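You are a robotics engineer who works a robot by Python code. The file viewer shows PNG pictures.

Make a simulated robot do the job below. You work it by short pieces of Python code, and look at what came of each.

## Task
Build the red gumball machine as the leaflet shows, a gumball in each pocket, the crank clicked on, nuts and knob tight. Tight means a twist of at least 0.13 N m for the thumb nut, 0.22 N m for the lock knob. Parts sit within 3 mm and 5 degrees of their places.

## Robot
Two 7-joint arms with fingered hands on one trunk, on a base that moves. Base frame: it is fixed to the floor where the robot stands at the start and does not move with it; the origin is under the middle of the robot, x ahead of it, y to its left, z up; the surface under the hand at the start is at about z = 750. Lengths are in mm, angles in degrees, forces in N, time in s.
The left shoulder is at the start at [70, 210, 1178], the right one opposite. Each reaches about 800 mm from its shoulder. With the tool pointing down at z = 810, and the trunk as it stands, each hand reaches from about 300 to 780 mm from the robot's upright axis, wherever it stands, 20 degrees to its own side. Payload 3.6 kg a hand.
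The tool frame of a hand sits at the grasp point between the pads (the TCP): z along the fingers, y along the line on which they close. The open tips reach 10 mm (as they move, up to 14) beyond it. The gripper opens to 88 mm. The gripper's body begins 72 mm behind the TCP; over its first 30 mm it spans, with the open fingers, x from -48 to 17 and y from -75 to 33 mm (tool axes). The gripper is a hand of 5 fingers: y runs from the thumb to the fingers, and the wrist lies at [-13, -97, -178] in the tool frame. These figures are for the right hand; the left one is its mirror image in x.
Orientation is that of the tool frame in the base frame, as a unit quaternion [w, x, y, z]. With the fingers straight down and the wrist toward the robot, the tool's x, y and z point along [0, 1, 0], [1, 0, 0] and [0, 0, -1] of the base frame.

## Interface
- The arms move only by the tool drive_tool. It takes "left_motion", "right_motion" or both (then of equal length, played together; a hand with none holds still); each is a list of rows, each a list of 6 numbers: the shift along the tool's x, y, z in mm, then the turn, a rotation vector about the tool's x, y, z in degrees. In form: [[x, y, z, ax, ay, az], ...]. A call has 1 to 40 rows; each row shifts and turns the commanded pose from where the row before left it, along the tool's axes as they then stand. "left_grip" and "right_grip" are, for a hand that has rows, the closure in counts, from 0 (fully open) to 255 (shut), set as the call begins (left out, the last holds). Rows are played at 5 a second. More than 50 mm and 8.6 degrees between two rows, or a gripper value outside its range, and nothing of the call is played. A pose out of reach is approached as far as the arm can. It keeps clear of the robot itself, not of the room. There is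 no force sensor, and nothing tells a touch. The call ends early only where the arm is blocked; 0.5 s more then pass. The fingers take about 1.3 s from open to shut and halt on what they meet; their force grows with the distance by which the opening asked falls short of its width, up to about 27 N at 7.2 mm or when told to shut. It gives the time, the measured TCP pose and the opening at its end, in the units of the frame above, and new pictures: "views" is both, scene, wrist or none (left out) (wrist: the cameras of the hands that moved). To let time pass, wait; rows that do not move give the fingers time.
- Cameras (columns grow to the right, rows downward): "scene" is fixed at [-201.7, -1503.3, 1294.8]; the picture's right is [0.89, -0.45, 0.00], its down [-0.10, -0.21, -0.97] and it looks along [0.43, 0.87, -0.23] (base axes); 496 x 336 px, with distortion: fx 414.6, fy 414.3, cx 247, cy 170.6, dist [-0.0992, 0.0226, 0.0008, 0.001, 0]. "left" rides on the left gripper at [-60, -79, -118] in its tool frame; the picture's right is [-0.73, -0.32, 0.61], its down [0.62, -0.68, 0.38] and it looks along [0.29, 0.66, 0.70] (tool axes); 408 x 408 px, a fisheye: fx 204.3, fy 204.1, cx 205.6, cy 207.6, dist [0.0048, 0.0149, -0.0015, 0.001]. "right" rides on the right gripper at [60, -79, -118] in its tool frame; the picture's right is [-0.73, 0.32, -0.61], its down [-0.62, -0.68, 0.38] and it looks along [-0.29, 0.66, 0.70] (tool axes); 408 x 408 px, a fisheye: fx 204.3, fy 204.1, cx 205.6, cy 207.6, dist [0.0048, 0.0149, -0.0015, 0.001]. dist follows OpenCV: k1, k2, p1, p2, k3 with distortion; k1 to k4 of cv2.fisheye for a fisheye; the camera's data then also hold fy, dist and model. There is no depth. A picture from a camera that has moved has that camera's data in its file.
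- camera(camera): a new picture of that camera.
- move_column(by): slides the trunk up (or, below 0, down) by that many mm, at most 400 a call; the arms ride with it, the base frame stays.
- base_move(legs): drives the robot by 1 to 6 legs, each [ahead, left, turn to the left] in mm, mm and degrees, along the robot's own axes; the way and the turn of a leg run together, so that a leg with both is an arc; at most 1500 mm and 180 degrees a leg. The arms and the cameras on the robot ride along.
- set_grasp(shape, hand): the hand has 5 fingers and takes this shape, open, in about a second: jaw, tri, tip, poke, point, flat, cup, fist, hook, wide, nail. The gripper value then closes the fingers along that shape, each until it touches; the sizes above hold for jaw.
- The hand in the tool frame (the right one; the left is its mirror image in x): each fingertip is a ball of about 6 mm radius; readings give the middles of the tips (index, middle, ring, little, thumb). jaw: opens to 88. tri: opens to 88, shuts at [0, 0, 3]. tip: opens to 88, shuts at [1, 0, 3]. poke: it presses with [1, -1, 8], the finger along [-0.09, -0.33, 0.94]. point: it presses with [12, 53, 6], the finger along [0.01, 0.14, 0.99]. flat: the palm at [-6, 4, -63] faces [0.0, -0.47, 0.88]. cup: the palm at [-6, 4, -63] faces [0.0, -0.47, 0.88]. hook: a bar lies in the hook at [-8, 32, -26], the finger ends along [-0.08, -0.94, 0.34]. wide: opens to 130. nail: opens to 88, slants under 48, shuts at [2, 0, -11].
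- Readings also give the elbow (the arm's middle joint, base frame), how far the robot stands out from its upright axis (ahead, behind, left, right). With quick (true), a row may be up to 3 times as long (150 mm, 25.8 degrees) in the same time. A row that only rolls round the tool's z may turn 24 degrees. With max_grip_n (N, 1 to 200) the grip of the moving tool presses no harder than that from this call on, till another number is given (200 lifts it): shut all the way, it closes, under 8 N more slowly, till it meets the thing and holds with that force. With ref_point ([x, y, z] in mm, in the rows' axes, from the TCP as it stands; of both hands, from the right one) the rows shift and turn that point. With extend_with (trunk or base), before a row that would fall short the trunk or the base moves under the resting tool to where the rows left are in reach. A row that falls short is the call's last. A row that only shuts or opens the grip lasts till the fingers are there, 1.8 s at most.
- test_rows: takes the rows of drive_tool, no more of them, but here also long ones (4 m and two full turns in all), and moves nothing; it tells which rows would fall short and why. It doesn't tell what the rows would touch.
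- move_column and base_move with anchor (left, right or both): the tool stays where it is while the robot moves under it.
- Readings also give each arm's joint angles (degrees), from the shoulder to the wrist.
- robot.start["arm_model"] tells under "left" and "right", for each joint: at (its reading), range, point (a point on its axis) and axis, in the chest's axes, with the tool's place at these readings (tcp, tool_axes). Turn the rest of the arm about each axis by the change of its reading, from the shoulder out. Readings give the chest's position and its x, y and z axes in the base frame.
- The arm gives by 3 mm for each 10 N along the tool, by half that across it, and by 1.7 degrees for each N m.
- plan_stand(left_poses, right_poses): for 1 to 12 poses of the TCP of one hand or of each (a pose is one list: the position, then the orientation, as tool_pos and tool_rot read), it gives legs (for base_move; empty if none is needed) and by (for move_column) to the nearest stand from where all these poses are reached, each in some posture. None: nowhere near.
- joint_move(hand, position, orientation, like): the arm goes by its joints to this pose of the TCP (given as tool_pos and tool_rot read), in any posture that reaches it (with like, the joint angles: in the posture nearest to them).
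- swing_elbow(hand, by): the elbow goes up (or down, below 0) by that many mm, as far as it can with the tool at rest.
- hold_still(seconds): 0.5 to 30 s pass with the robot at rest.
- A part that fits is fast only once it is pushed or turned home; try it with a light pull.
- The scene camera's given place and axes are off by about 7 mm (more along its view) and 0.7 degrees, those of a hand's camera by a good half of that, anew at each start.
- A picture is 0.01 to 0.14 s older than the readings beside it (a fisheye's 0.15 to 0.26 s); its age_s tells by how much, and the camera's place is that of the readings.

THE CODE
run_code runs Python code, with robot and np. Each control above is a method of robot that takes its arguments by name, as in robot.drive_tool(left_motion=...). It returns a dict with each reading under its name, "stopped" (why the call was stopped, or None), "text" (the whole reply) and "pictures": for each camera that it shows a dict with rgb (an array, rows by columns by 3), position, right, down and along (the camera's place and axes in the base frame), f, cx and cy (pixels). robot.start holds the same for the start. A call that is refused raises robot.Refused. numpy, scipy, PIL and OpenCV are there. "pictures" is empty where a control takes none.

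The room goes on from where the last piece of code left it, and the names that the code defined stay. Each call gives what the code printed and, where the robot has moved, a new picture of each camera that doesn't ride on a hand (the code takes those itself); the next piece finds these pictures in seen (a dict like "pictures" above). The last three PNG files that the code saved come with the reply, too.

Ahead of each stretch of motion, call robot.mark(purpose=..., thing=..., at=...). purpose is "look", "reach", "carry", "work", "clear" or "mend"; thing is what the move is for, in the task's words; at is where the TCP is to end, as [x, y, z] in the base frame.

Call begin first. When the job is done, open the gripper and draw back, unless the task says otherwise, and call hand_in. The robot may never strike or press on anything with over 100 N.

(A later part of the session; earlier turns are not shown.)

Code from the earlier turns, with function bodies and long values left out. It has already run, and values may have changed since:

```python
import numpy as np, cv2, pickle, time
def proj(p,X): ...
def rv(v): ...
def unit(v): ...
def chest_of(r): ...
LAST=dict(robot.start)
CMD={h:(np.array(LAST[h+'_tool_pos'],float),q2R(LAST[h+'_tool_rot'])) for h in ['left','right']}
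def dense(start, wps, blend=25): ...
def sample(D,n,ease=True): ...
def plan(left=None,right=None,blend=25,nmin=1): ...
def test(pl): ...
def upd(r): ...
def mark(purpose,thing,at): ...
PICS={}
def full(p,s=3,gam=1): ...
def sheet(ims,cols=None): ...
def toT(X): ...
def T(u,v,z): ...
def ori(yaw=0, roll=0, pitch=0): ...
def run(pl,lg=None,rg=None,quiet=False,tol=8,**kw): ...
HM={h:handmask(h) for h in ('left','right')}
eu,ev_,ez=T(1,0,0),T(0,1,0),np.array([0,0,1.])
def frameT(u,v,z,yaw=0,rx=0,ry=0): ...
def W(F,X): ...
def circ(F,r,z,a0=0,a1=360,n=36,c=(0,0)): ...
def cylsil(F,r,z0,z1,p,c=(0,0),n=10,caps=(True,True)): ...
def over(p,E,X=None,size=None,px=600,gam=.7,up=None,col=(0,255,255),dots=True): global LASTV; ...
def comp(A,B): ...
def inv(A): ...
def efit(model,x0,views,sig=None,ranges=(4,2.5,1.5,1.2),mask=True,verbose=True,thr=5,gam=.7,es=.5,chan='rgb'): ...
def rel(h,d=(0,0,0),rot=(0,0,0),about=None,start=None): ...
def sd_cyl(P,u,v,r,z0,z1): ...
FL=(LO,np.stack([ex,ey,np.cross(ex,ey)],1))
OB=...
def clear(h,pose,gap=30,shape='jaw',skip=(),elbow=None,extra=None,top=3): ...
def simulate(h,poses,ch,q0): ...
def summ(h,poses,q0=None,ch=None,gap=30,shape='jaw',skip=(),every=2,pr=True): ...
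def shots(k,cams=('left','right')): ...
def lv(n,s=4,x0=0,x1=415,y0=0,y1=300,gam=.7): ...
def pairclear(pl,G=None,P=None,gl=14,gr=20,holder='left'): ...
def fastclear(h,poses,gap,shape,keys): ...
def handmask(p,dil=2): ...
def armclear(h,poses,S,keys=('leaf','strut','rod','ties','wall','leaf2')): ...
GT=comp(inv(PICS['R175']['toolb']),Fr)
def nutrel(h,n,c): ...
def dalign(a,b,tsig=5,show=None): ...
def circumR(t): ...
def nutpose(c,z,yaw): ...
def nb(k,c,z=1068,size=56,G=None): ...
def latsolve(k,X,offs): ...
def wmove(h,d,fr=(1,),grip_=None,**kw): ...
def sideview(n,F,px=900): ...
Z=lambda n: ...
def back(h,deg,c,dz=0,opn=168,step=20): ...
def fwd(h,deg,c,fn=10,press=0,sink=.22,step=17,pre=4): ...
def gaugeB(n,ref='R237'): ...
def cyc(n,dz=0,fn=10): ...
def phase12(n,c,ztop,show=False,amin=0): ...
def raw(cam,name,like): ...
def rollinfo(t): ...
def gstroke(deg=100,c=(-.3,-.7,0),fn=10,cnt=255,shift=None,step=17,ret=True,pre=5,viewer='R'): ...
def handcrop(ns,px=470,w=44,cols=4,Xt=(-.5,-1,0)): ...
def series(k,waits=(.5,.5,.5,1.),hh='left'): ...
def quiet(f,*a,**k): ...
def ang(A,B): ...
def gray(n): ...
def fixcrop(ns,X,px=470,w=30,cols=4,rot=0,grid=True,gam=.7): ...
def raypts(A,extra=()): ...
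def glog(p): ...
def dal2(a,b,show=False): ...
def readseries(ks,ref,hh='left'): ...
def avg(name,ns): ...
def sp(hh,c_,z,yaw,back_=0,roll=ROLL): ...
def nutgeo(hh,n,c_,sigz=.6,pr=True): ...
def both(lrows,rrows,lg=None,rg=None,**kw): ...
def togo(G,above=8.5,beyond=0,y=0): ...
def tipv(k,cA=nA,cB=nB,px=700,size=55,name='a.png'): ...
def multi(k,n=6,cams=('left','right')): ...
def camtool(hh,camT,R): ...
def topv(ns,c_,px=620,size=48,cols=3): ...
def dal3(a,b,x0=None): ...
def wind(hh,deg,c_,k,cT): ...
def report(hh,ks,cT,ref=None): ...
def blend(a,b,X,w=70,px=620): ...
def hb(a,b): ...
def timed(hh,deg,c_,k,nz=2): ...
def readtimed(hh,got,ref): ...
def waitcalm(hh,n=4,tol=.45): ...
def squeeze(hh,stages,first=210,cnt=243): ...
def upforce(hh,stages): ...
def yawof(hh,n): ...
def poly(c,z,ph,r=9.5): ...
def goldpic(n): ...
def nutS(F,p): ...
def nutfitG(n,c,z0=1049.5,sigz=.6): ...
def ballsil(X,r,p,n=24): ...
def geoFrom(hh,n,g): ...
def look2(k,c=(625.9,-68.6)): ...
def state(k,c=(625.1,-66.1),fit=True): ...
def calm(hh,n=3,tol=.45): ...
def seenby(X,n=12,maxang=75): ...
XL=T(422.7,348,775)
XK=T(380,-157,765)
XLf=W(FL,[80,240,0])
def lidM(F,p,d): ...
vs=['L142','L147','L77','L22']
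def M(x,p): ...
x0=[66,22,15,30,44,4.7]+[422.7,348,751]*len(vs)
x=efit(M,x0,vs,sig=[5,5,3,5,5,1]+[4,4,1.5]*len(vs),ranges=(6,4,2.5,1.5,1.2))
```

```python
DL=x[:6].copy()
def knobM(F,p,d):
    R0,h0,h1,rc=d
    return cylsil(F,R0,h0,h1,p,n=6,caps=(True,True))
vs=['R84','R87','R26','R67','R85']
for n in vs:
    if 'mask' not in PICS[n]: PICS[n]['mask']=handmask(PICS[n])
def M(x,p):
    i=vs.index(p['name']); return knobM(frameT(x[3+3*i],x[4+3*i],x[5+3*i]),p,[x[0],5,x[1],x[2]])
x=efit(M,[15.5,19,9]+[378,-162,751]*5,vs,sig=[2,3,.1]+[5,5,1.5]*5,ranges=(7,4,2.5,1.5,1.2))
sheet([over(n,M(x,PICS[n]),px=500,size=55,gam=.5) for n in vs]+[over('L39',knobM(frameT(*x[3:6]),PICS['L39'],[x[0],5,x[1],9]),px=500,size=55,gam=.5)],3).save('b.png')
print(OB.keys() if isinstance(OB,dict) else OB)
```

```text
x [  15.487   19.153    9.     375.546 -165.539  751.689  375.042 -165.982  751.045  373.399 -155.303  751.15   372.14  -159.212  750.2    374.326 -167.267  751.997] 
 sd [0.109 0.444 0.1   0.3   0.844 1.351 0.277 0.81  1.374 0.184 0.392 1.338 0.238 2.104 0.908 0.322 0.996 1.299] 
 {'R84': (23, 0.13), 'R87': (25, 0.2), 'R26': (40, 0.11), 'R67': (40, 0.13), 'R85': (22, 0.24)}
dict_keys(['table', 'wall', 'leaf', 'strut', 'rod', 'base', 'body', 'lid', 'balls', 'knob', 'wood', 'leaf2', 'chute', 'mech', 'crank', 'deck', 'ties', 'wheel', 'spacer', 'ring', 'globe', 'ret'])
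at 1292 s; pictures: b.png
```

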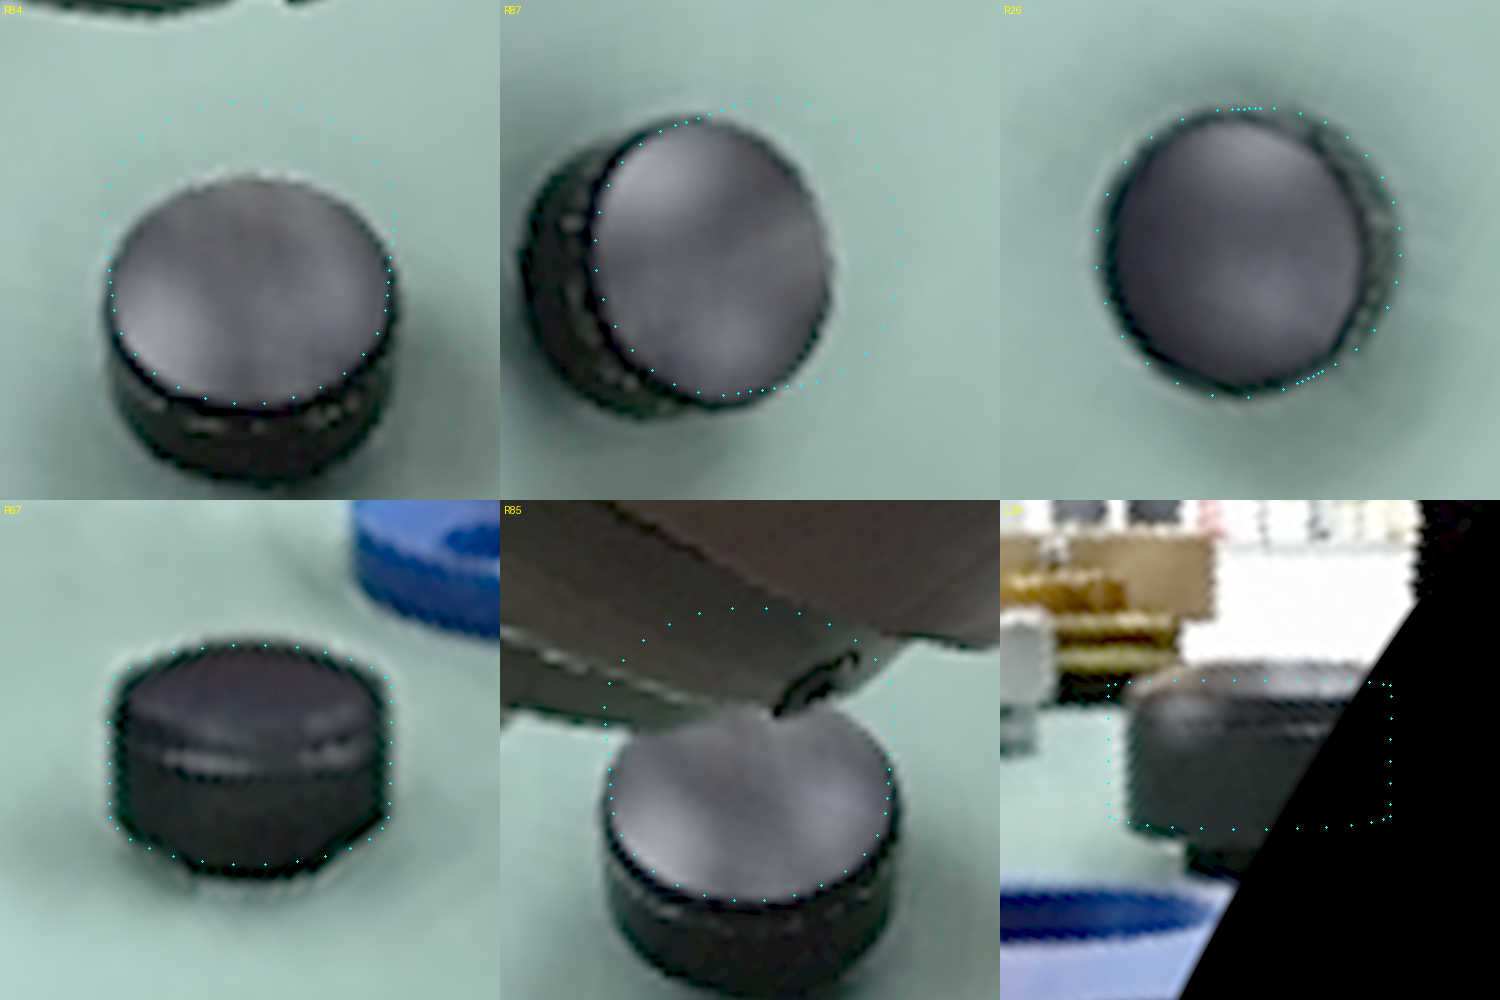

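```python
import linecache
keys=sorted([k for k in linecache.cache if k.startswith('code') or 'code' in k[:8]],key=lambda s:int(''.join(c for c in s if c.isdigit()) or 0))
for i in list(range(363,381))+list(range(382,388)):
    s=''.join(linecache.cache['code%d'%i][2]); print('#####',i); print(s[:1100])
for n in ('R173','R174','R178','L184','L186'):
    if n in PICS: print(n,np.array(PICS[n]['tips']).tolist())
print(GT)
```

```text
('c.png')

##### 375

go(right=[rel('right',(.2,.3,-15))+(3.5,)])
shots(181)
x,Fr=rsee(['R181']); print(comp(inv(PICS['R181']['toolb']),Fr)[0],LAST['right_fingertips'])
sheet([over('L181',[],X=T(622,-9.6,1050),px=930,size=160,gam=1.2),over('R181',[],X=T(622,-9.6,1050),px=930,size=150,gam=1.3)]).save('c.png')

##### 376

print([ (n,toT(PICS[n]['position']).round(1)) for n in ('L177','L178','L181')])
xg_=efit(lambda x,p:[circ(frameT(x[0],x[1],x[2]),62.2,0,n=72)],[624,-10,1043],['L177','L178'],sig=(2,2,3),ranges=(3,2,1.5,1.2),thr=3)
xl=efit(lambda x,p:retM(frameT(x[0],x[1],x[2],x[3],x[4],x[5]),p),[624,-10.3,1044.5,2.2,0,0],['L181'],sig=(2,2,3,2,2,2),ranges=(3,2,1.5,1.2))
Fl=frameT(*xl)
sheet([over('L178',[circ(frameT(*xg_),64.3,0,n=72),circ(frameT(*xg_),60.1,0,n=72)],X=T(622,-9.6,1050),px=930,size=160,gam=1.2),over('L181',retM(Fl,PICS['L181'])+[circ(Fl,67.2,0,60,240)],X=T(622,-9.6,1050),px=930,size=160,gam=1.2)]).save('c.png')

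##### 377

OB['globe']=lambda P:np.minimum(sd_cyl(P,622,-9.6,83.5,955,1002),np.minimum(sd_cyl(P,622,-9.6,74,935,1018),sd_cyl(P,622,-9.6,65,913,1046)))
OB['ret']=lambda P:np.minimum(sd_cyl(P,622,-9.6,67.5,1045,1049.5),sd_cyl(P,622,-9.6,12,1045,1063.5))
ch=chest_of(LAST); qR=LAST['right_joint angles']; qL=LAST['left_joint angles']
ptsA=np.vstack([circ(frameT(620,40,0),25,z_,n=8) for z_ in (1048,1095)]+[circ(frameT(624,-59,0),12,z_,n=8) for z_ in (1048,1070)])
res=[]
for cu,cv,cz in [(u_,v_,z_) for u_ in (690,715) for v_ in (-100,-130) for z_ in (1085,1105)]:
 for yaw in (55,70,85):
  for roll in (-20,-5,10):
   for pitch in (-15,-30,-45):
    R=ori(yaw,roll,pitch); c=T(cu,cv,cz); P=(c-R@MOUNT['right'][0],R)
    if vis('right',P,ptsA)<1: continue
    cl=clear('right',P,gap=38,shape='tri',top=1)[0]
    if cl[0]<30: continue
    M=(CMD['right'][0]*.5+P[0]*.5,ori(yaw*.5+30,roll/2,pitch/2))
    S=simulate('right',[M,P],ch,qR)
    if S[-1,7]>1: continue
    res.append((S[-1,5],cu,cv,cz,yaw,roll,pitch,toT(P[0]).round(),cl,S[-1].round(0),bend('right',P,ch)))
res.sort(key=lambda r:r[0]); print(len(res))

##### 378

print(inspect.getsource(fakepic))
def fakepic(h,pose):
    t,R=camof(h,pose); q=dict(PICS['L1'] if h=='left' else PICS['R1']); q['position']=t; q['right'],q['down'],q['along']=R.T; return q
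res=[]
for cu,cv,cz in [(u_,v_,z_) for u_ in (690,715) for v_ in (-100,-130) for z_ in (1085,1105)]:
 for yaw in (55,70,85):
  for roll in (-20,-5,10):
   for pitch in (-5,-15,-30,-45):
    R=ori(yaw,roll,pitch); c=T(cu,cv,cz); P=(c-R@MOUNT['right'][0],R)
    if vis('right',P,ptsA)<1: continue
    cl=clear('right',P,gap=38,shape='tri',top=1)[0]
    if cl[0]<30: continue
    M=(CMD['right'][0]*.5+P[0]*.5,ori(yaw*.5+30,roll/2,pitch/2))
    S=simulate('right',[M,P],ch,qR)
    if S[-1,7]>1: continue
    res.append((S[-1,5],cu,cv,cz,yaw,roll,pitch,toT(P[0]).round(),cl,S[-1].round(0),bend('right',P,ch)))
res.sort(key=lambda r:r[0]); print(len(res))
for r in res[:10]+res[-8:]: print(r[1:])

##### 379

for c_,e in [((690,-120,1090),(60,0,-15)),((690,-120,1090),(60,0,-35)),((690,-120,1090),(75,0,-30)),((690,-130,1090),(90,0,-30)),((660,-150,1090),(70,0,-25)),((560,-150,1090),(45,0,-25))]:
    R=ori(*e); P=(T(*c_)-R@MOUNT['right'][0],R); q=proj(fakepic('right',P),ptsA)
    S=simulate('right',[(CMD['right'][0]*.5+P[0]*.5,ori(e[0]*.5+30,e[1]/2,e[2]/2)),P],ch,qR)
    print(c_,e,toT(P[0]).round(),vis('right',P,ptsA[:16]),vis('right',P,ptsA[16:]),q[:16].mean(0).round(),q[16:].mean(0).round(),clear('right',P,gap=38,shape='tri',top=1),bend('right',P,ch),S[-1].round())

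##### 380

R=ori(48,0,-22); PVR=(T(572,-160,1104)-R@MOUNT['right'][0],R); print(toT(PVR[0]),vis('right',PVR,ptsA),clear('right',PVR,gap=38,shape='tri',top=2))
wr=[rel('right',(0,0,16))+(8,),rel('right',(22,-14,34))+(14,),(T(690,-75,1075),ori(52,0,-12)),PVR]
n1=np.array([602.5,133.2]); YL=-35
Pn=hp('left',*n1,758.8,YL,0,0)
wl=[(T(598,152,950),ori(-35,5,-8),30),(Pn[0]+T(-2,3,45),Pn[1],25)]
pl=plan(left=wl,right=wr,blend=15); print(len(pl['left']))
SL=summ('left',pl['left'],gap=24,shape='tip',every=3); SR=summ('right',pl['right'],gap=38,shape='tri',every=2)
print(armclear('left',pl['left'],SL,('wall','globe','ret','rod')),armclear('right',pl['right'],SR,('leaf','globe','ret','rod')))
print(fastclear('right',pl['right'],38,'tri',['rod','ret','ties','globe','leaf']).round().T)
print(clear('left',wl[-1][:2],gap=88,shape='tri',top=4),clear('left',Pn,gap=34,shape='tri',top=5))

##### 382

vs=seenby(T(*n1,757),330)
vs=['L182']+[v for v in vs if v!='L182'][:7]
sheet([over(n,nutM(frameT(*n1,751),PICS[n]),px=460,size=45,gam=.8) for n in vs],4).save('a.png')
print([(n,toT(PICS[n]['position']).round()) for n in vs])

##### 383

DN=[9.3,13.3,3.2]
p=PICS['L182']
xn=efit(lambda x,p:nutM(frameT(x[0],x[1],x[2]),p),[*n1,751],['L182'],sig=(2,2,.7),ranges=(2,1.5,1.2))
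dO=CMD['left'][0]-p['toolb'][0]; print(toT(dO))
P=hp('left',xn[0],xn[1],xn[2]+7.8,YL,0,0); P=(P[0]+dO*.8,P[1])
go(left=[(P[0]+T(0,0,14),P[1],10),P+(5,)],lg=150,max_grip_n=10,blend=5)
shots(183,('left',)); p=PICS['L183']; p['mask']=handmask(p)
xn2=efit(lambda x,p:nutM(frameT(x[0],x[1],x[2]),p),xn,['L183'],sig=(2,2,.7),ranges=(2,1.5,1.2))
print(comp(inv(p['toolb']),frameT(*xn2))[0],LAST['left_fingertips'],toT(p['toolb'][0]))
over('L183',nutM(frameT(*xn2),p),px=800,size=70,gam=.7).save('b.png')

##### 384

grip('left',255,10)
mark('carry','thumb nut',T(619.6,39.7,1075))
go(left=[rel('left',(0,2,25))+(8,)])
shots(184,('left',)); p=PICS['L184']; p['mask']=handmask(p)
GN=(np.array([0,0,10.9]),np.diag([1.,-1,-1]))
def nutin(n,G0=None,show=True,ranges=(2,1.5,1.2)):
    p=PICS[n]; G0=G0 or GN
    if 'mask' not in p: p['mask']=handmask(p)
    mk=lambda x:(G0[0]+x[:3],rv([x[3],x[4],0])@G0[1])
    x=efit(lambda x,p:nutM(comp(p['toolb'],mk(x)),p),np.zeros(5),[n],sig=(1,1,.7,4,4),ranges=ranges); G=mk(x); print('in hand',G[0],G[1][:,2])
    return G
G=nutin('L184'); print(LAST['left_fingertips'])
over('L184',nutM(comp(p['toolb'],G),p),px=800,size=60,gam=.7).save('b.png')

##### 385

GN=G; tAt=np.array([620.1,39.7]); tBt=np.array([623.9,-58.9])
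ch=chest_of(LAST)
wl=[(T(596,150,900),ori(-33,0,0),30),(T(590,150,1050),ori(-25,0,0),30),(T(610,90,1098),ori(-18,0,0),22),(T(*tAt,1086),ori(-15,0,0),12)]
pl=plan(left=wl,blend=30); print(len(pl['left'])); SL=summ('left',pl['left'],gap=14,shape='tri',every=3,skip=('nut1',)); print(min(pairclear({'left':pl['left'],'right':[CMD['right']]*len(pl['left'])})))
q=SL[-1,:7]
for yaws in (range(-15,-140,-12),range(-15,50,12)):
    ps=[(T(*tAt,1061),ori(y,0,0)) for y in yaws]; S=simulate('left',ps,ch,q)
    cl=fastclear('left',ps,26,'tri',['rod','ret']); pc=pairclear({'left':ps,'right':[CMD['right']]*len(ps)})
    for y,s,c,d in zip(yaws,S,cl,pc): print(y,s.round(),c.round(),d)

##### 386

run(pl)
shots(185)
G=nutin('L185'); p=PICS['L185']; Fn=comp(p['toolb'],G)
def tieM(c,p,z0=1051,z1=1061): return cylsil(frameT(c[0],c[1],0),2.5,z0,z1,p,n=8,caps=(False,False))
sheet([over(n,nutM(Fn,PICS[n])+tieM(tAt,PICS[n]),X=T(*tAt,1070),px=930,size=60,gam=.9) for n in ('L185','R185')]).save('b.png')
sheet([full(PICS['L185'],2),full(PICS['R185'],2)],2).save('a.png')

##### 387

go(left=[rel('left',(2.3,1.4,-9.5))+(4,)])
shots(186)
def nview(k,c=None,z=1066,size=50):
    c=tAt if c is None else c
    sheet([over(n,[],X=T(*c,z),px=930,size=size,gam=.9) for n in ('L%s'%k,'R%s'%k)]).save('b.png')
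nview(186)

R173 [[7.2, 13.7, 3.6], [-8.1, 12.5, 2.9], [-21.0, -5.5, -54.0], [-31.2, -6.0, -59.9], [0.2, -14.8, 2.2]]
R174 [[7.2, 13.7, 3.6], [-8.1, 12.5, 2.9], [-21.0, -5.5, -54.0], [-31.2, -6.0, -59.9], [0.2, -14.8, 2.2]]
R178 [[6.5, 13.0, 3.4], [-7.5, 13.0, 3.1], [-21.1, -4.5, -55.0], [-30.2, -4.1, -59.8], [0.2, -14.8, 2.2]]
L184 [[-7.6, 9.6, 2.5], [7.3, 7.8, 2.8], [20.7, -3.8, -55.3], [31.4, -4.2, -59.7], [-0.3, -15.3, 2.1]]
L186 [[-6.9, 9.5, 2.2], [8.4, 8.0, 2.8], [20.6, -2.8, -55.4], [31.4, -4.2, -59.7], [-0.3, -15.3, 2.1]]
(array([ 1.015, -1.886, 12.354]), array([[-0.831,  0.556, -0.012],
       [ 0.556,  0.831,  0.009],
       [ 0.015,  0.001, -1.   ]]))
at 1292 s; pictures: none, as the robot has not moved
```

```python
AX=np.array([627.,-18.])
OB['globe']=lambda P:np.minimum(sd_cyl(P,*AX,83.5,955,1002),np.minimum(sd_cyl(P,*AX,74,935,1018),sd_cyl(P,*AX,65,913,1046)))
OB['ret']=lambda P:np.minimum(sd_cyl(P,*AX,67.5,1045,1049.5),sd_cyl(P,*AX,12,1045,1063.5))
OB['rod']=lambda P:sd_cyl(P,*AX,4,900,1106.5)
OB['ties']=lambda P:np.minimum(sd_cyl(P,628.3,31.3,9.3,1049,1063),sd_cyl(P,627.8,-66.9,9.3,1049,1063))
cL=np.array([422.6,348.]); cK=np.array([373.,-158.])
ch=chest_of(LAST)
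YLd=-10; YK=25
PL0=(T(*cL,792+32),ori(YLd,0,0)); PK0=(T(*cK,767+38),ori(YK,0,0))
R_=CMD['right'][1]; dn=R_.T@np.array([0,0,-1.]); fwW=R_@unit(np.array([0,0,1.])-dn*dn[2])
wl=[(T(733,15,1088),ori(-15,0,-12),25),(T(680,170,1080),ori(-14,0,-6),40),(T(500,320,960),ori(-11,0,0),45),(T(cL[0]+8,cL[1]-3,870),PL0[1],30),PL0+(16,)]
wr=[(CMD['right'][0]-fwW*16+ez*6,R_,8),(CMD['right'][0]-fwW*45+ez*14,ori(-35,64,0),18),(T(500,-160,1020),ori(-10,35,0),40),(T(395,-160,890),ori(20,5,0),40),PK0+(20,)]
pl=plan(left=wl,right=wr,blend=40); print(len(pl['left']))
SL=summ('left',pl['left'],gap=26,shape='tip',every=2,skip=('balls',)); SR=summ('right',pl['right'],gap=26,shape='tip',every=2,skip=('balls',))
print(armclear('left',pl['left'],SL,('wall','globe','ret','rod')),armclear('right',pl['right'],SR,('leaf','leaf2','globe','ret','rod')))
print(min(pairclear(pl,gl=26,gr=26)))
print(fastclear('right',pl['right'][:8],26,'tip',['rod','ret','ties','globe','leaf']).round().T)
test(pl)
```

```text
20
left
[[  98.002   25.972 -136.725  106.505   11.191  -48.057  118.012    0.003  537.344  230.806 1417.943]
 [ 103.078   35.285 -138.246  110.98    15.852  -42.296  110.042    0.016  512.353  275.739 1437.409]
 [ 104.578   50.148 -139.963  115.279   16.617  -36.841   98.881    0.035  462.339  337.82  1430.967]
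 [ 105.269   65.162 -141.258  117.026   21.174  -30.942   83.037    0.044  398.765  385.002 1415.89 ]
 [  99.215   78.575 -141.56   118.947   14.949  -27.245   76.958    0.015  333.63   411.329 1389.606]
 [  91.589   88.634 -141.623  116.557    5.29   -19.994   77.05     0.116  278.472  420.433 1377.453]
 [  81.604   91.407 -142.187  110.207  -29.213  -14.306  107.744    0.085  259.285  421.28  1375.305]
 [  68.554   84.387 -142.493  102.737  -63.019  -23.363  145.008    0.086  288.313  417.768 1360.636]
 [  56.968   76.049 -142.551   93.783  -71.455  -33.842  159.194    0.015  316.189  407.705 1330.487]
 [  48.872   69.836 -139.638   86.261  -72.496  -37.894  164.596    0.052  330.759  395.757 1301.638]
 [  46.279   68.632 -137.826   84.236  -73.028  -38.294  165.713    0.054  331.386  392.855 1294.119]]
[((20, 0), 'ret'), ((24, 0), 'globe'), ((24, 19), 'lid'), ((37, 0), 'rod'), ((64, 19), 'table')]
right
[[ -20.456   -5.036  -26.469  111.714  -37.283  -21.268  103.506    0.027  171.192 -266.417 1104.875]
 [ -21.277   -0.157  -27.804  116.866  -33.957  -26.008  102.206    0.003  165.894 -291.848 1104.041]
 [ -19.974   11.457  -31.149  125.549  -25.012  -38.622   96.17     0.009  172.948 -352.414 1105.264]
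 [ -19.205   24.524  -34.096  131.035  -16.102  -45.633   89.139    0.006  182.046 -418.698 1121.203]
 [ -18.124   35.021  -37.312  134.852   -9.206  -51.431   82.102    0.006  194.065 -467.799 1143.452]
 [ -18.094   39.122  -43.348  132.765  -11.587  -51.768   74.411    0.007  195.663 -484.265 1154.239]
 [ -17.958   39.3    -50.396  127.571  -17.724  -51.364   66.454    0.005  193.445 -483.15  1153.963]
 [ -17.546   37.393  -57.185  120.454  -24.481  -51.733   58.804    0.005  190.43  -473.056 1147.726]
 [ -17.71    34.587  -58.857  111.809  -29.746  -47.259   59.252    0.003  186.543 -459.829 1140.413]
 [ -17.732   31.214  -59.53   102.53   -35.39   -42.379   61.275    0.005  183.51  -443.726 1132.292]
 [ -17.702   30.292  -59.645  100.107  -36.909  -41.174   61.9      0.279  182.928 -439.251 1130.187]]
[((2, 0), 'ties'), ((3, 0), 'ret'), ((6, 0), 'globe'), ((22, 19), 'knob'), ((27, 0), 'leaf')]
[((50, 12), 'wall'), ((59, 0), 'rod'), ((97, 0), 'ret'), ((109, 0), 'globe')] [((109, 0), 'ret'), ((112, 0), 'globe'), ((150, 0), 'leaf'), ((164, 0), 'rod')]
(71, 999)
[[ 34.  41.  53.  69.  88. 107. 123. 140.]
 [  3.   5.   9.  17.  28.  44.  59.  77.]
 [  2.   5.  14.  27.  41.  59.  77.  98.]
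 [  6.   9.  13.  21.  32.  47.  59.  69.]
 [ 27.  32.  39.  50.  58.  60.  67.  76.]]
20 rows: every row is in reach
left fingertips at the last pose, as now bent (base frame): [[300.0, 474.0, 822.0], [278.0, 478.0, 865.0], [274.0, 491.0, 872.0], [271.0, 500.0, 877.0], [264.0, 468.0, 823.0]]
right fingertips at the last pose, as now bent (base frame): [[417.0, -13.0, 801.0], [408.0, -32.0, 846.0], [415.0, -44.0, 852.0], [421.0, -52.0, 857.0], [393.0, -36.0, 803.0]]
at 1292 s; pictures: scene
```

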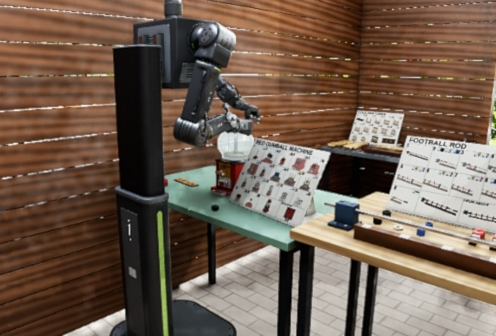

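```python
qL=LAST['left_joint angles']
for Y in (-35,-10,10,25,40):
    P0=(T(*cL,824),ori(Y,0,0))
    w=[wl[0],(T(680,170,1080),ori(-15*.8+Y*.2,0,-6),40),(T(500,320,960),ori(-15*.25+Y*.75,0,0),45),(T(cL[0]+8,cL[1]-3,870),P0[1],30),P0+(16,),(T(*cL,792),P0[1],16)]
    p_=plan(left=w,blend=40); S=simulate('left',p_['left'],ch,qL); print(Y,S[-1].round(), np.abs(np.diff(S[:,:7],axis=0)).max().round())
    for Y2 in (-40,-15):
        ps=sample(dense((T(*cL,792),P0[1]),[(T(*cL,850),P0[1]),(T(470,280,1050),ori((Y+Y2)/2,0,0)),(T(580,80,1170),ori(Y2,0,0)),(T(*AX,1165),ori(Y2,0,0)),(T(*AX,1092),ori(Y2,0,0))],40),24)
        S2=simulate('left',ps,ch,S[-1,:7]); print('    ',Y2,S2[-4].round(),S2[-1].round(),np.abs(np.diff(S2[:,:7],axis=0)).max().round(),S2[:,7].max().round(1))
```

```text
-35 [  38.   62. -131.   66.   70.   38.    4.    0.  337.  376. 1260.] 67.0
     -40 [ -57.  143.   38.  129.   46.  -30.   77.    0.  479.  285. 1521.] [ -65.  146.   34.  124.   25.  -27.   93.   21.  502.  272. 1489.] 21.0 21.0
     -15 [  79.   47.  -91.  132.   43.  -77.   75.    0.  478.  320. 1356.] [  71.   43.  -97.  125.   31.  -72.   78.    0.  483.  303. 1319.] 20.0 9.4
-10 [  32.   65. -123.   75.  -78.  -36.  169.    0.  320.  382. 1262.] 24.0
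     -40 [ -58.  142.   39.  129.   46.  -30.   75.    0.  479.  288. 1517.] [ -65.  146.   34.  124.   25.  -27.   93.   21.  502.  272. 1489.] 17.0 21.0
     -15 [  76.   47.  -88.  132.   42.  -78.   74.    0.  476.  320. 1346.] [  69.   43.  -94.  125.   31.  -73.   76.    0.  479.  303. 1310.] 21.0 12.1
10 [  38.   62. -132.   81.  -50.  -44.  164.    0.  337.  376. 1260.] 14.0
     -40 [  54.   49.  -62.  129.   52.  -72.   32.    0.  439.  329. 1281.] [  47.   46.  -67.  122.   42.  -65.   32.    0.  431.  315. 1249.] 15.0 0.2
     -15 [  77.   47.  -88.  132.   42.  -78.   74.    0.  476.  320. 1347.] [  69.   43.  -94.  125.   31.  -73.   76.    0.  479.  303. 1310.] 29.0 14.9
25 [  39.   61. -132.   85.  -34.  -49.  163.    0.  343.  372. 1257.] 11.0
     -40 [  63.   51.  -72.  129.   53.  -67.   37.    0.  446.  337. 1310.] [  56.   48.  -77.  122.   43.  -60.   37.    0.  444.  322. 1276.] 14.0 0.2
     -15 [  77.   47.  -88.  132.   42.  -78.   74.    0.  476.  320. 1347.] [  69.   43.  -94.  125.   31.  -73.   76.    0.  479.  303. 1310.] 31.0 16.8
40 [  39.   60. -130.   87.  -19.  -54.  164.    0.  348.  368. 1253.] 10.0
     -40 [  65.   52.  -74.  129.   54.  -66.   37.    0.  447.  338. 1316.] [  57.   48.  -79.  122.   43.  -59.   38.    0.  446.  323. 1282.] 13.0 1.9
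     -15 [  76.   47.  -88.  132.   42.  -78.   74.    0.  476.  320. 1346.] [  69.   43.  -94.  125.   31.  -73.   76.    0.  479.  303. 1310.] 35.0 19.1
at 1292 s; pictures: none, as the robot has not moved
```

```python
YLd=20
PL0=(T(*cL,792+32),ori(YLd,0,0))
wl=[(T(733,15,1088),ori(-15,0,-12),25),(T(680,170,1080),ori(-8,0,-6),40),(T(500,320,960),ori(11,0,0),45),(T(cL[0]+8,cL[1]-3,870),PL0[1],30),PL0+(16,)]
pl=plan(left=wl,right=wr,blend=40); print(len(pl['left']))
SL=summ('left',pl['left'],gap=26,shape='tip',every=4,skip=('balls',))
print(armclear('left',pl['left'],SL,('wall','globe','ret','rod')),min(pairclear(pl,gl=26,gr=26)))
print(clear('left',PL0,gap=88,shape='tri',skip=('balls',)),clear('right',PK0,gap=88,shape='tri',skip=('balls',)))
mark('reach','lid',PL0[0]); run(pl)
upd(robot.set_grasp(shape='tri',hand='left')); upd(robot.set_grasp(shape='tri',hand='right'))
shots(375)
sheet([full(PICS['L375'],2),full(PICS['R375'],2)],2).save('a.png')
```

```text
20
left
[[  98.002   25.972 -136.725  106.505   11.191  -48.057  118.012    0.003  537.344  230.806 1417.943]
 [ 104.353   49.256 -139.723  115.938   17.168  -40.506  101.787    0.021  465.857  334.453 1431.089]
 [  97.618   76.265 -140.966  121.932   10.434  -39.3     92.395    0.017  345.331  407.878 1389.139]
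 [  78.394   88.509 -141.37   116.11   -16.005  -35.457  115.04     0.044  273.476  420.373 1372.02 ]
 [  55.824   73.517 -141.641  101.457  -35.65   -47.749  152.484    0.01   325.899  403.303 1322.027]
 [  46.798   66.492 -137.979   92.207  -37.807  -48.96   159.966    0.289  339.784  387.842 1287.77 ]]
[((20, 0), 'ret'), ((24, 0), 'globe'), ((24, 19), 'lid'), ((37, 0), 'rod'), ((64, 19), 'table')]
[((51, 12), 'wall'), ((59, 0), 'rod'), ((97, 0), 'ret'), ((109, 0), 'globe')] (71, 999)
[(24, 'lid'), (64, 'table'), (132, 'wall')] [(32, 'knob'), (46, 'table'), (70, 'leaf')]
left T [422.732 349.856 825.1  ] errT [0.132 1.856 1.1  ] rerr [ 0.403  0.407 -0.067] gap 25.8 
   q [34.3, 71.0, -119.8, 93.1, -38.2, -44.9, 151.7] elbowT [ 308.303  397.592 1286.6  ]
right T [ 372.922 -156.882  805.5  ] errT [-0.078  1.118  0.5  ] rerr [ 0.069  0.247 -0.295] gap 22.3 
   q [-17.6, 30.7, -59.9, 100.6, -36.6, -41.4, 62.4] elbowT [ 184.061 -439.765 1129.5  ]
t 1297.2 chestT [ 184.074  -93.721 1397.4  ] stopped None
at 1300 s; pictures: scene, a.png
```

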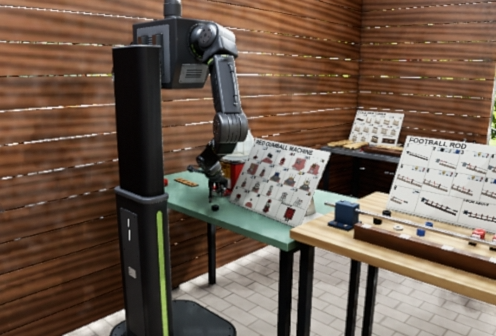

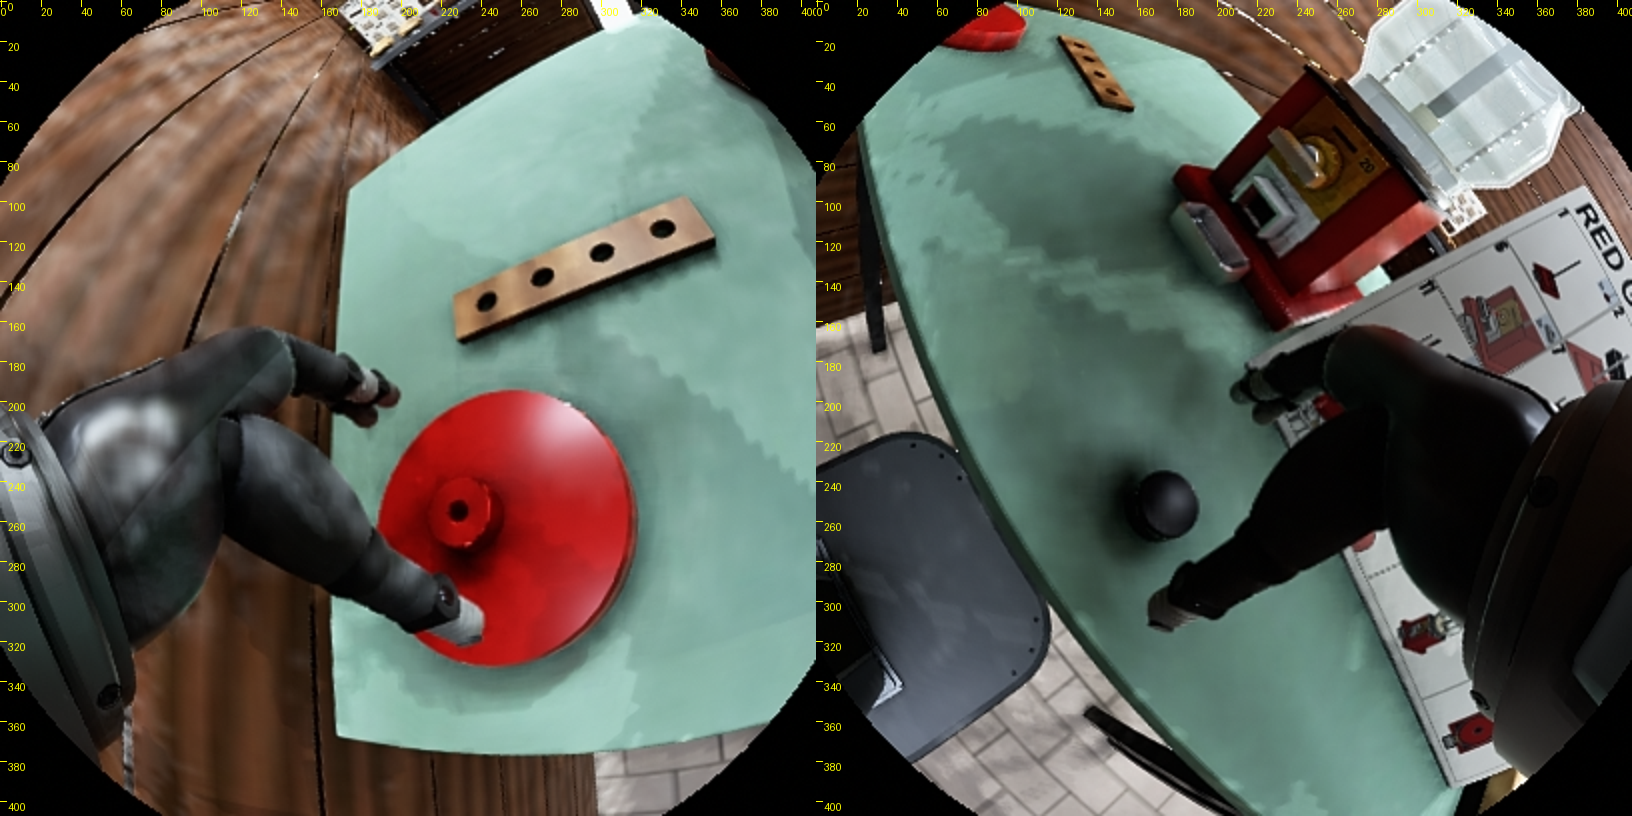

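```python
for n in ('L375','R375'): PICS[n]['mask']=handmask(PICS[n])
xl=efit(lambda x,p:lidM(frameT(*x),p,DL),[*cL,750],['L375'],sig=(3,3,2),ranges=(4,2.5,1.5,1.2))
xl2=efit(lambda x,p:lidM(frameT(*x[:3]),p,x[3:]),[*xl,*DL],['L375'],sig=(3,3,1.5,.5,.5,.3,.5,.5,.3),ranges=(2.5,1.5,1.2))
DK=[15.5,5,19,9]
xk=efit(lambda x,p:knobM(frameT(*x),p,DK),[*cK,751],['R375'],sig=(3,3,1),ranges=(4,2.5,1.5,1.2))
pL,pR=PICS['L375'],PICS['R375']
print(comp(inv(pL['toolb']),frameT(*xl))[0],comp(inv(pR['toolb']),frameT(*xk))[0])
sheet([over('L375',lidM(frameT(*xl),pL,DL),px=900,size=150,gam=.7,up=ez),over('R375',knobM(frameT(*xk),pR,DK),px=900,size=55,gam=.4,up=ez)]).save('a.png')
```

```text
x [420.518 347.284 750.593] 
 sd [0.125 0.121 0.261] 
 {'L375': (90, 0.32)}
x [420.618 347.247 750.818  65.367  22.032  14.246  30.868  44.704   4.56 ] 
 sd [0.303 0.457 0.929 0.375 0.379 0.169 0.409 0.375 0.3  ] 
 {'L375': (89, 0.3)}
x [ 370.991 -155.621  751.095] 
 sd [0.512 0.188 0.918] 
 {'R375': (19, 0.17)}
[-2.874 -2.16  73.885] [ 2.898 -0.829 53.944]
at 1300 s; pictures: a.png
```

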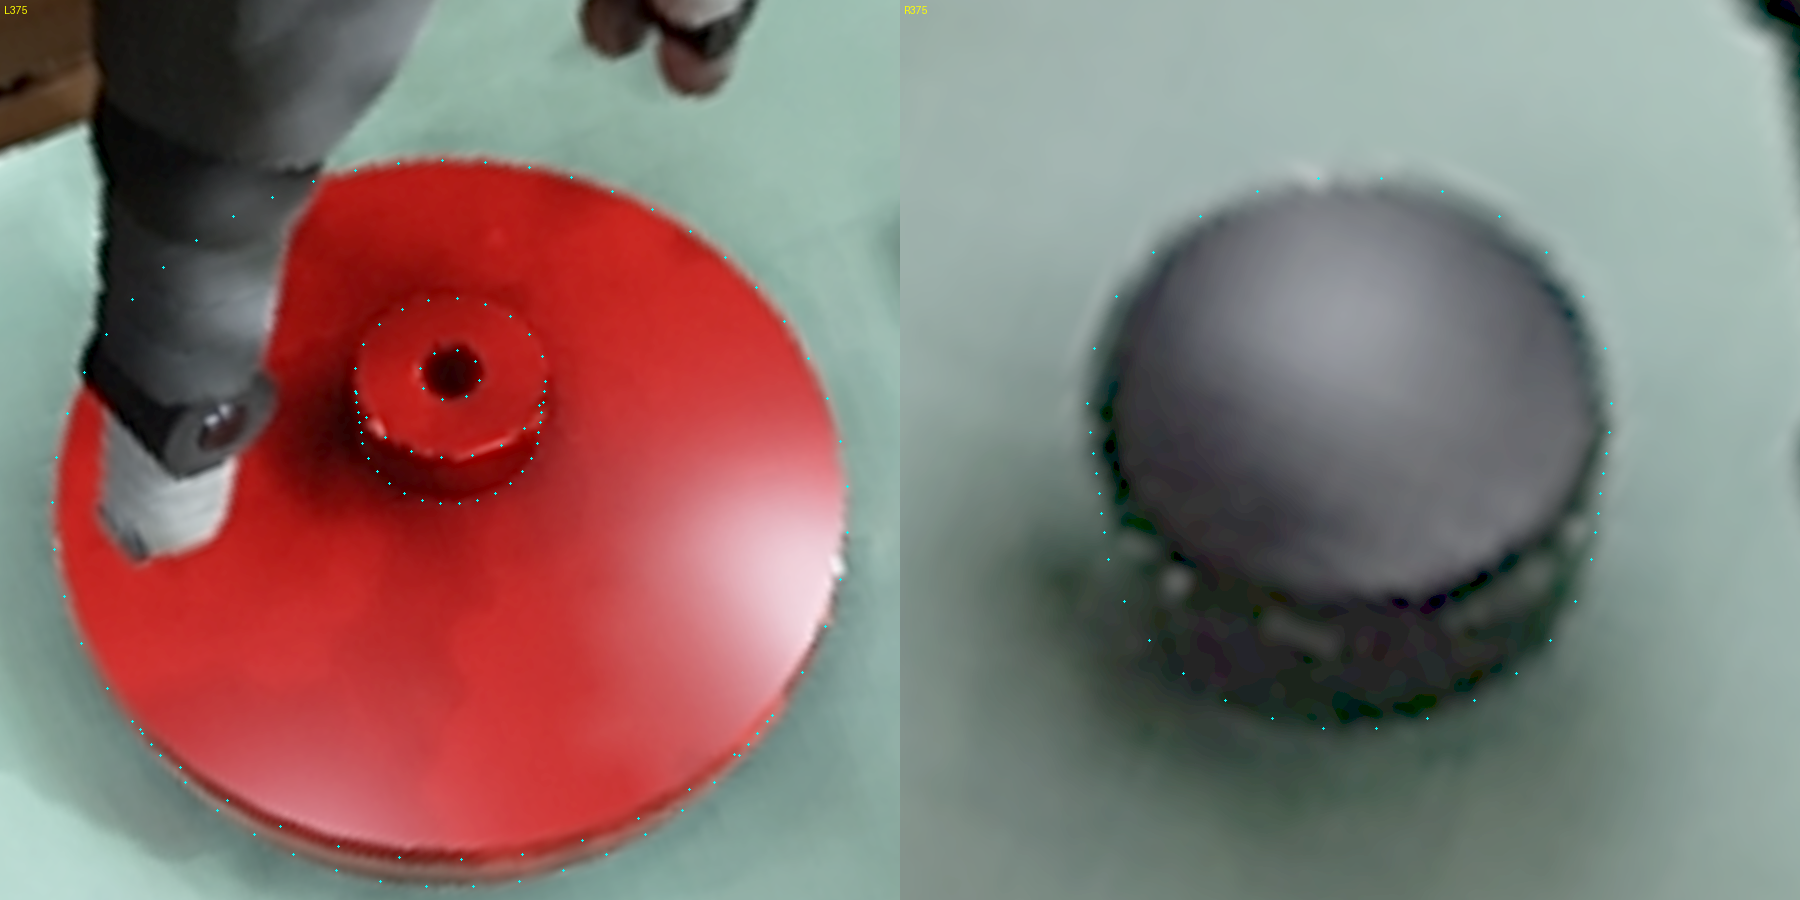

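```python
gl=comp(inv(pL['toolb']),frameT(*xl))[0]; gk=comp(inv(pR['toolb']),frameT(*xk))[0]
dl=pL['toolb'][1]@(gl-np.array([0,-1.5,40.8])); dk=pR['toolb'][1]@(gk-np.array([0,-1.5,15.0])); print(toT(dl),toT(dk))
def lat(d): return d-ez*d[2]
wl=[(CMD['left'][0]+lat(dl)+ez*dl[2]*.55,CMD['left'][1],10),(CMD['left'][0]+dl,CMD['left'][1],5)]
wr=[(CMD['right'][0]+lat(dk)+ez*dk[2]*.6,CMD['right'][1],10),(CMD['right'][0]+dk,CMD['right'][1],5)]
pl=plan(left=wl,right=wr,blend=5)
mark('reach','lid',wl[-1][0]); run(pl,lg=130,rg=122,max_grip_n=13)
shots(376)
for n in ('L376','R376'): PICS[n]['mask']=handmask(PICS[n])
pL,pR=PICS['L376'],PICS['R376']
xl=efit(lambda x,p:lidM(frameT(*x),p,DL),xl,['L376'],sig=(3,3,2),ranges=(3,2,1.5,1.2))
xk=efit(lambda x,p:knobM(frameT(*x),p,DK),xk,['R376'],sig=(2,2,1),ranges=(3,2,1.5,1.2))
print(comp(inv(pL['toolb']),frameT(*xl))[0],comp(inv(pR['toolb']),frameT(*xk))[0])
print(np.array(pL['tips'])[[0,1,4]].tolist(),np.array(pR['tips'])[[0,1,4]].tolist())
sheet([over('L376',lidM(frameT(*xl),pL,DL),px=900,size=150,gam=.7,up=ez),over('R376',knobM(frameT(*xk),pR,DK),px=900,size=75,gam=.4,up=ez)]).save('a.png')
```

```text
[  0.118  -2.743 -33.103] [ -0.707   2.979 -38.938]
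left T [423.396 348.136 792.4  ] errT [0.678 2.879 1.503] rerr [ 0.161  0.325 -0.067] gap 42.9 
   q [28.1, 64.9, -115.1, 84.1, -39.9, -43.7, 155.2] elbowT [ 312.514  382.522 1259.   ]
right T [ 373.234 -155.402  766.3  ] errT [ 0.941 -0.381  0.238] rerr [ 0.069  0.247 -0.401] gap 45.2 
   q [-16.1, 26.4, -59.7, 89.4, -42.2, -35.5, 68.2] elbowT [ 186.118 -419.277 1120.8  ]
t 1301.4 chestT [ 183.369  -94.214 1400.   ] stopped None
x [420.648 348.201 750.189] 
 sd [0.116 0.121 0.247] 
 {'L376': (54, 0.32)}
x [ 370.978 -155.571  751.092] 
 sd [1.958 1.19  0.996] 
 {'R376': (1, 0.01)}
[ 0.559 -1.914 42.191] [ 1.054 -2.081 15.335]
[[-6.3, 26.9, 3.8], [7.4, 28.1, 2.9], [0.5, -27.8, 2.1]] [[7.5, 27.8, 3.8], [-7.8, 28.7, 2.9], [-0.3, -29.3, 3.2]]
at 1302 s; pictures: scene, a.png
```

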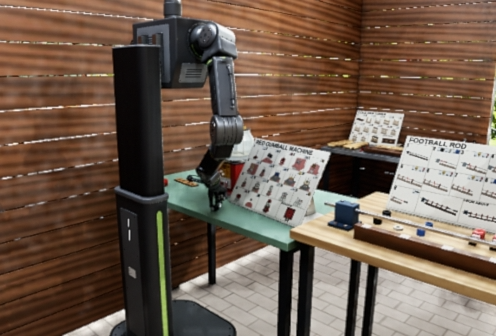

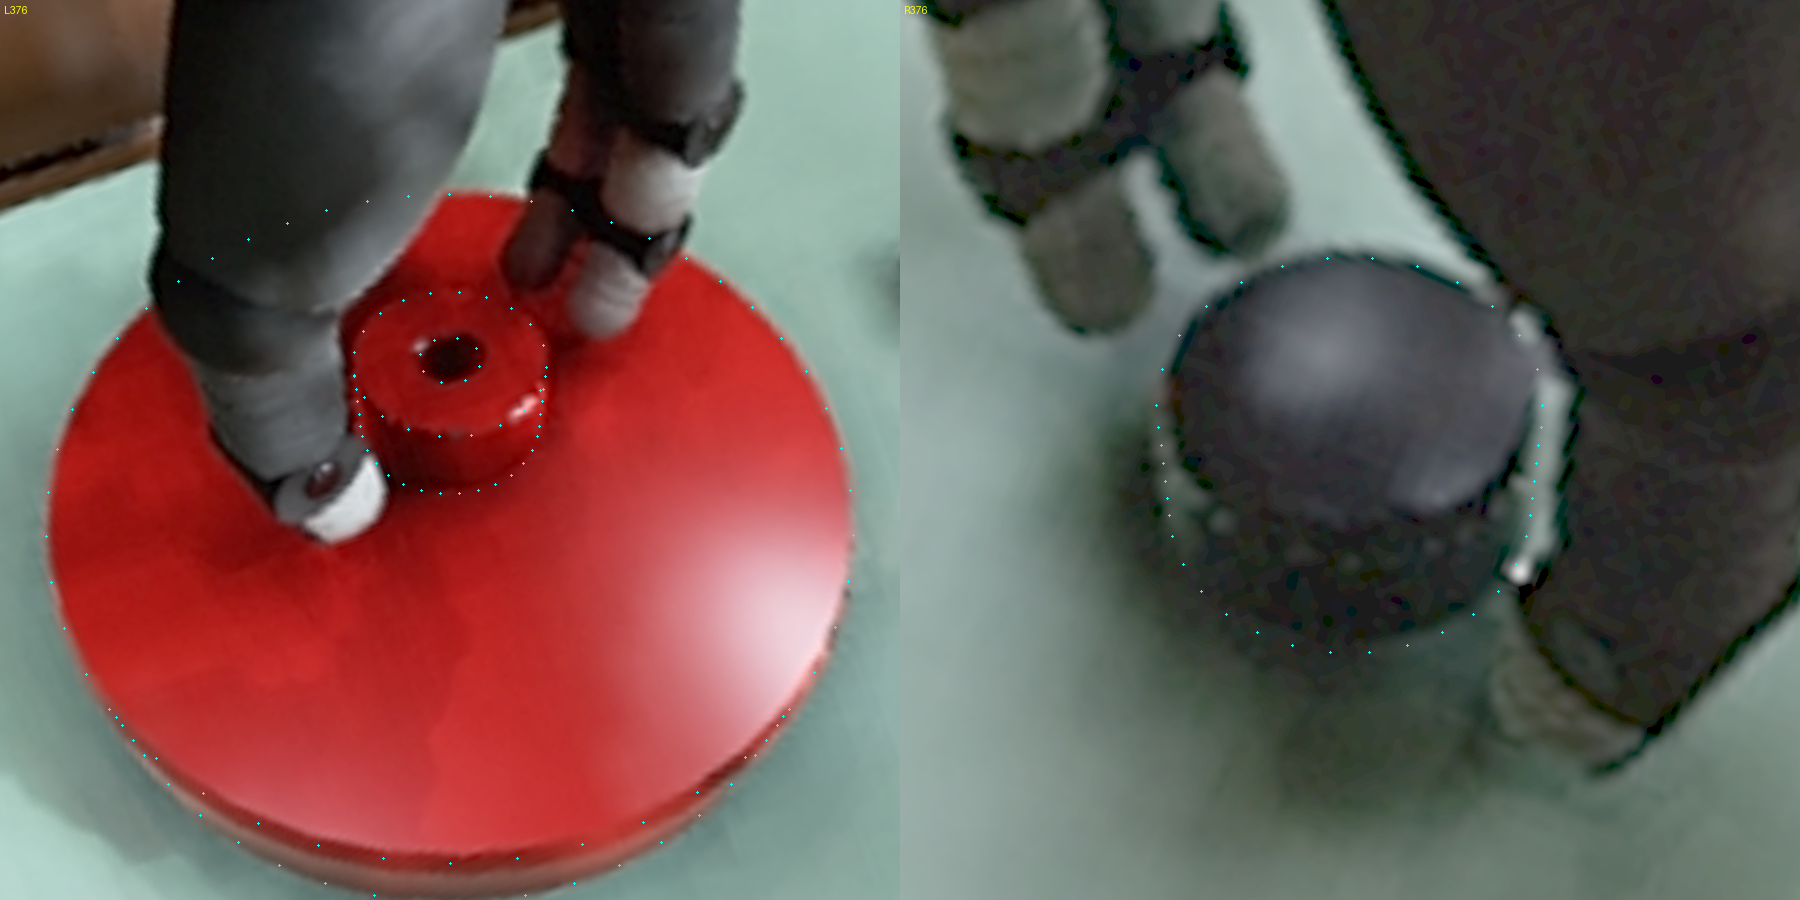

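```python
mark('reach','lid',CMD['left'][0])
pl=plan(left=[rel('left',(0,0,-1.1))],right=[rel('right',(0,0,-.1))],nmin=1)
pl={h:pl[h][-1:]*5 for h in pl}
run(pl,lg=212,rg=206,max_grip_n=13)
print(np.array(LAST['left_fingertips'])[[0,1,4]].tolist(),np.array(LAST['right_fingertips'])[[0,1,4]].tolist())
mark('carry','lid',T(*AX,1091))
run(plan(left=[rel('left',(0,0,25))+(7,)],right=[rel('right',(0,0,25))+(7,)]))
shots(377)
for n in ('L377','R377'): PICS[n]['mask']=handmask(PICS[n])
def inhand(n,model,G0,sig=(1.5,1.5,1,4,4),ranges=(3,2,1.5,1.2),**k):
    p=PICS[n]
    if 'mask' not in p: p['mask']=handmask(p)
    mk=lambda x:(G0[0]+x[:3],rv([x[3],x[4],0])@G0[1])
    x=efit(lambda x,p:model(comp(p['toolb'],mk(x)),p),np.zeros(5),[n],sig=sig,ranges=ranges,**k); G=mk(x); print('in hand',G[0],'tilt',np.degrees(G[1][:2,2]))
    return G
GLd=inhand('L377',lambda F,p:lidM(F,p,DL),(np.array([.5,-1.7,41.]),np.diag([1.,-1,-1])))
pL,pR=PICS['L377'],PICS['R377']
GK=(np.array([0,-1.5,15.2]),np.diag([1.,-1,-1]))
print(np.array(pL['tips'])[[0,1,4]].tolist(),np.array(pR['tips'])[[0,1,4]].tolist())
sheet([over('L377',lidM(comp(pL['toolb'],GLd),pL,DL),px=900,size=150,gam=.7,up=ez),over('R377',knobM(comp(pR['toolb'],GK),pR,DK),px=900,size=75,gam=.4,up=ez)]).save('a.png')
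```

```text
left T [424.044 347.27  790.5  ] errT [1.326 2.013 0.703] rerr [ 0.323  0.326 -0.067] gap 22.9 
   q [28.0, 64.6, -115.1, 83.9, -39.8, -43.7, 155.2] elbowT [ 313.971  380.945 1257.2  ]
right T [ 372.175 -154.496  766.6  ] errT [-0.117  0.524  0.638] rerr [ 0.069  0.247 -0.401] gap 25.1 
   q [-16.1, 26.3, -59.7, 89.1, -42.4, -35.3, 68.3] elbowT [ 186.358 -418.301 1121.3  ]
t 1303.4 chestT [ 183.496  -94.153 1400.   ] stopped None
[[-7.1, 16.7, 3.4], [7.0, 18.4, 3.3], [-0.2, -17.1, 2.0]] [[8.4, 17.4, 2.9], [-7.3, 18.1, 2.3], [0.1, -18.3, 2.0]]
left T [423.733 347.592 815.6  ] errT [1.016 2.335 0.803] rerr [ 0.241  0.406 -0.067] gap 22.5 
   q [29.6, 69.5, -114.6, 90.8, -38.4, -44.1, 151.0] elbowT [ 305.86   390.394 1278.4  ]
right T [ 371.753 -155.089  791.1  ] errT [-0.539 -0.069  0.138] rerr [ 0.069  0.247 -0.295] gap 25.0 
   q [-17.0, 29.0, -60.1, 96.4, -38.7, -39.3, 64.5] elbowT [ 184.61  -434.019 1126.   ]
t 1304.9 chestT [ 183.469  -93.931 1400.   ] stopped None
x [ 1.027  1.896  1.312 -1.754  0.517] 
 sd [0.14  0.145 0.239 0.303 0.307] 
 {'L377': (62, 0.24)}
in hand [ 1.527  0.196 42.312] tilt [-0.517 -1.754]
[[-7.1, 16.7, 3.4], [8.3, 17.9, 2.4], [-0.2, -17.1, 2.0]] [[8.4, 17.4, 2.9], [-7.3, 18.1, 2.3], [0.1, -18.3, 2.0]]
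at 1305 s; pictures: scene, a.png
```

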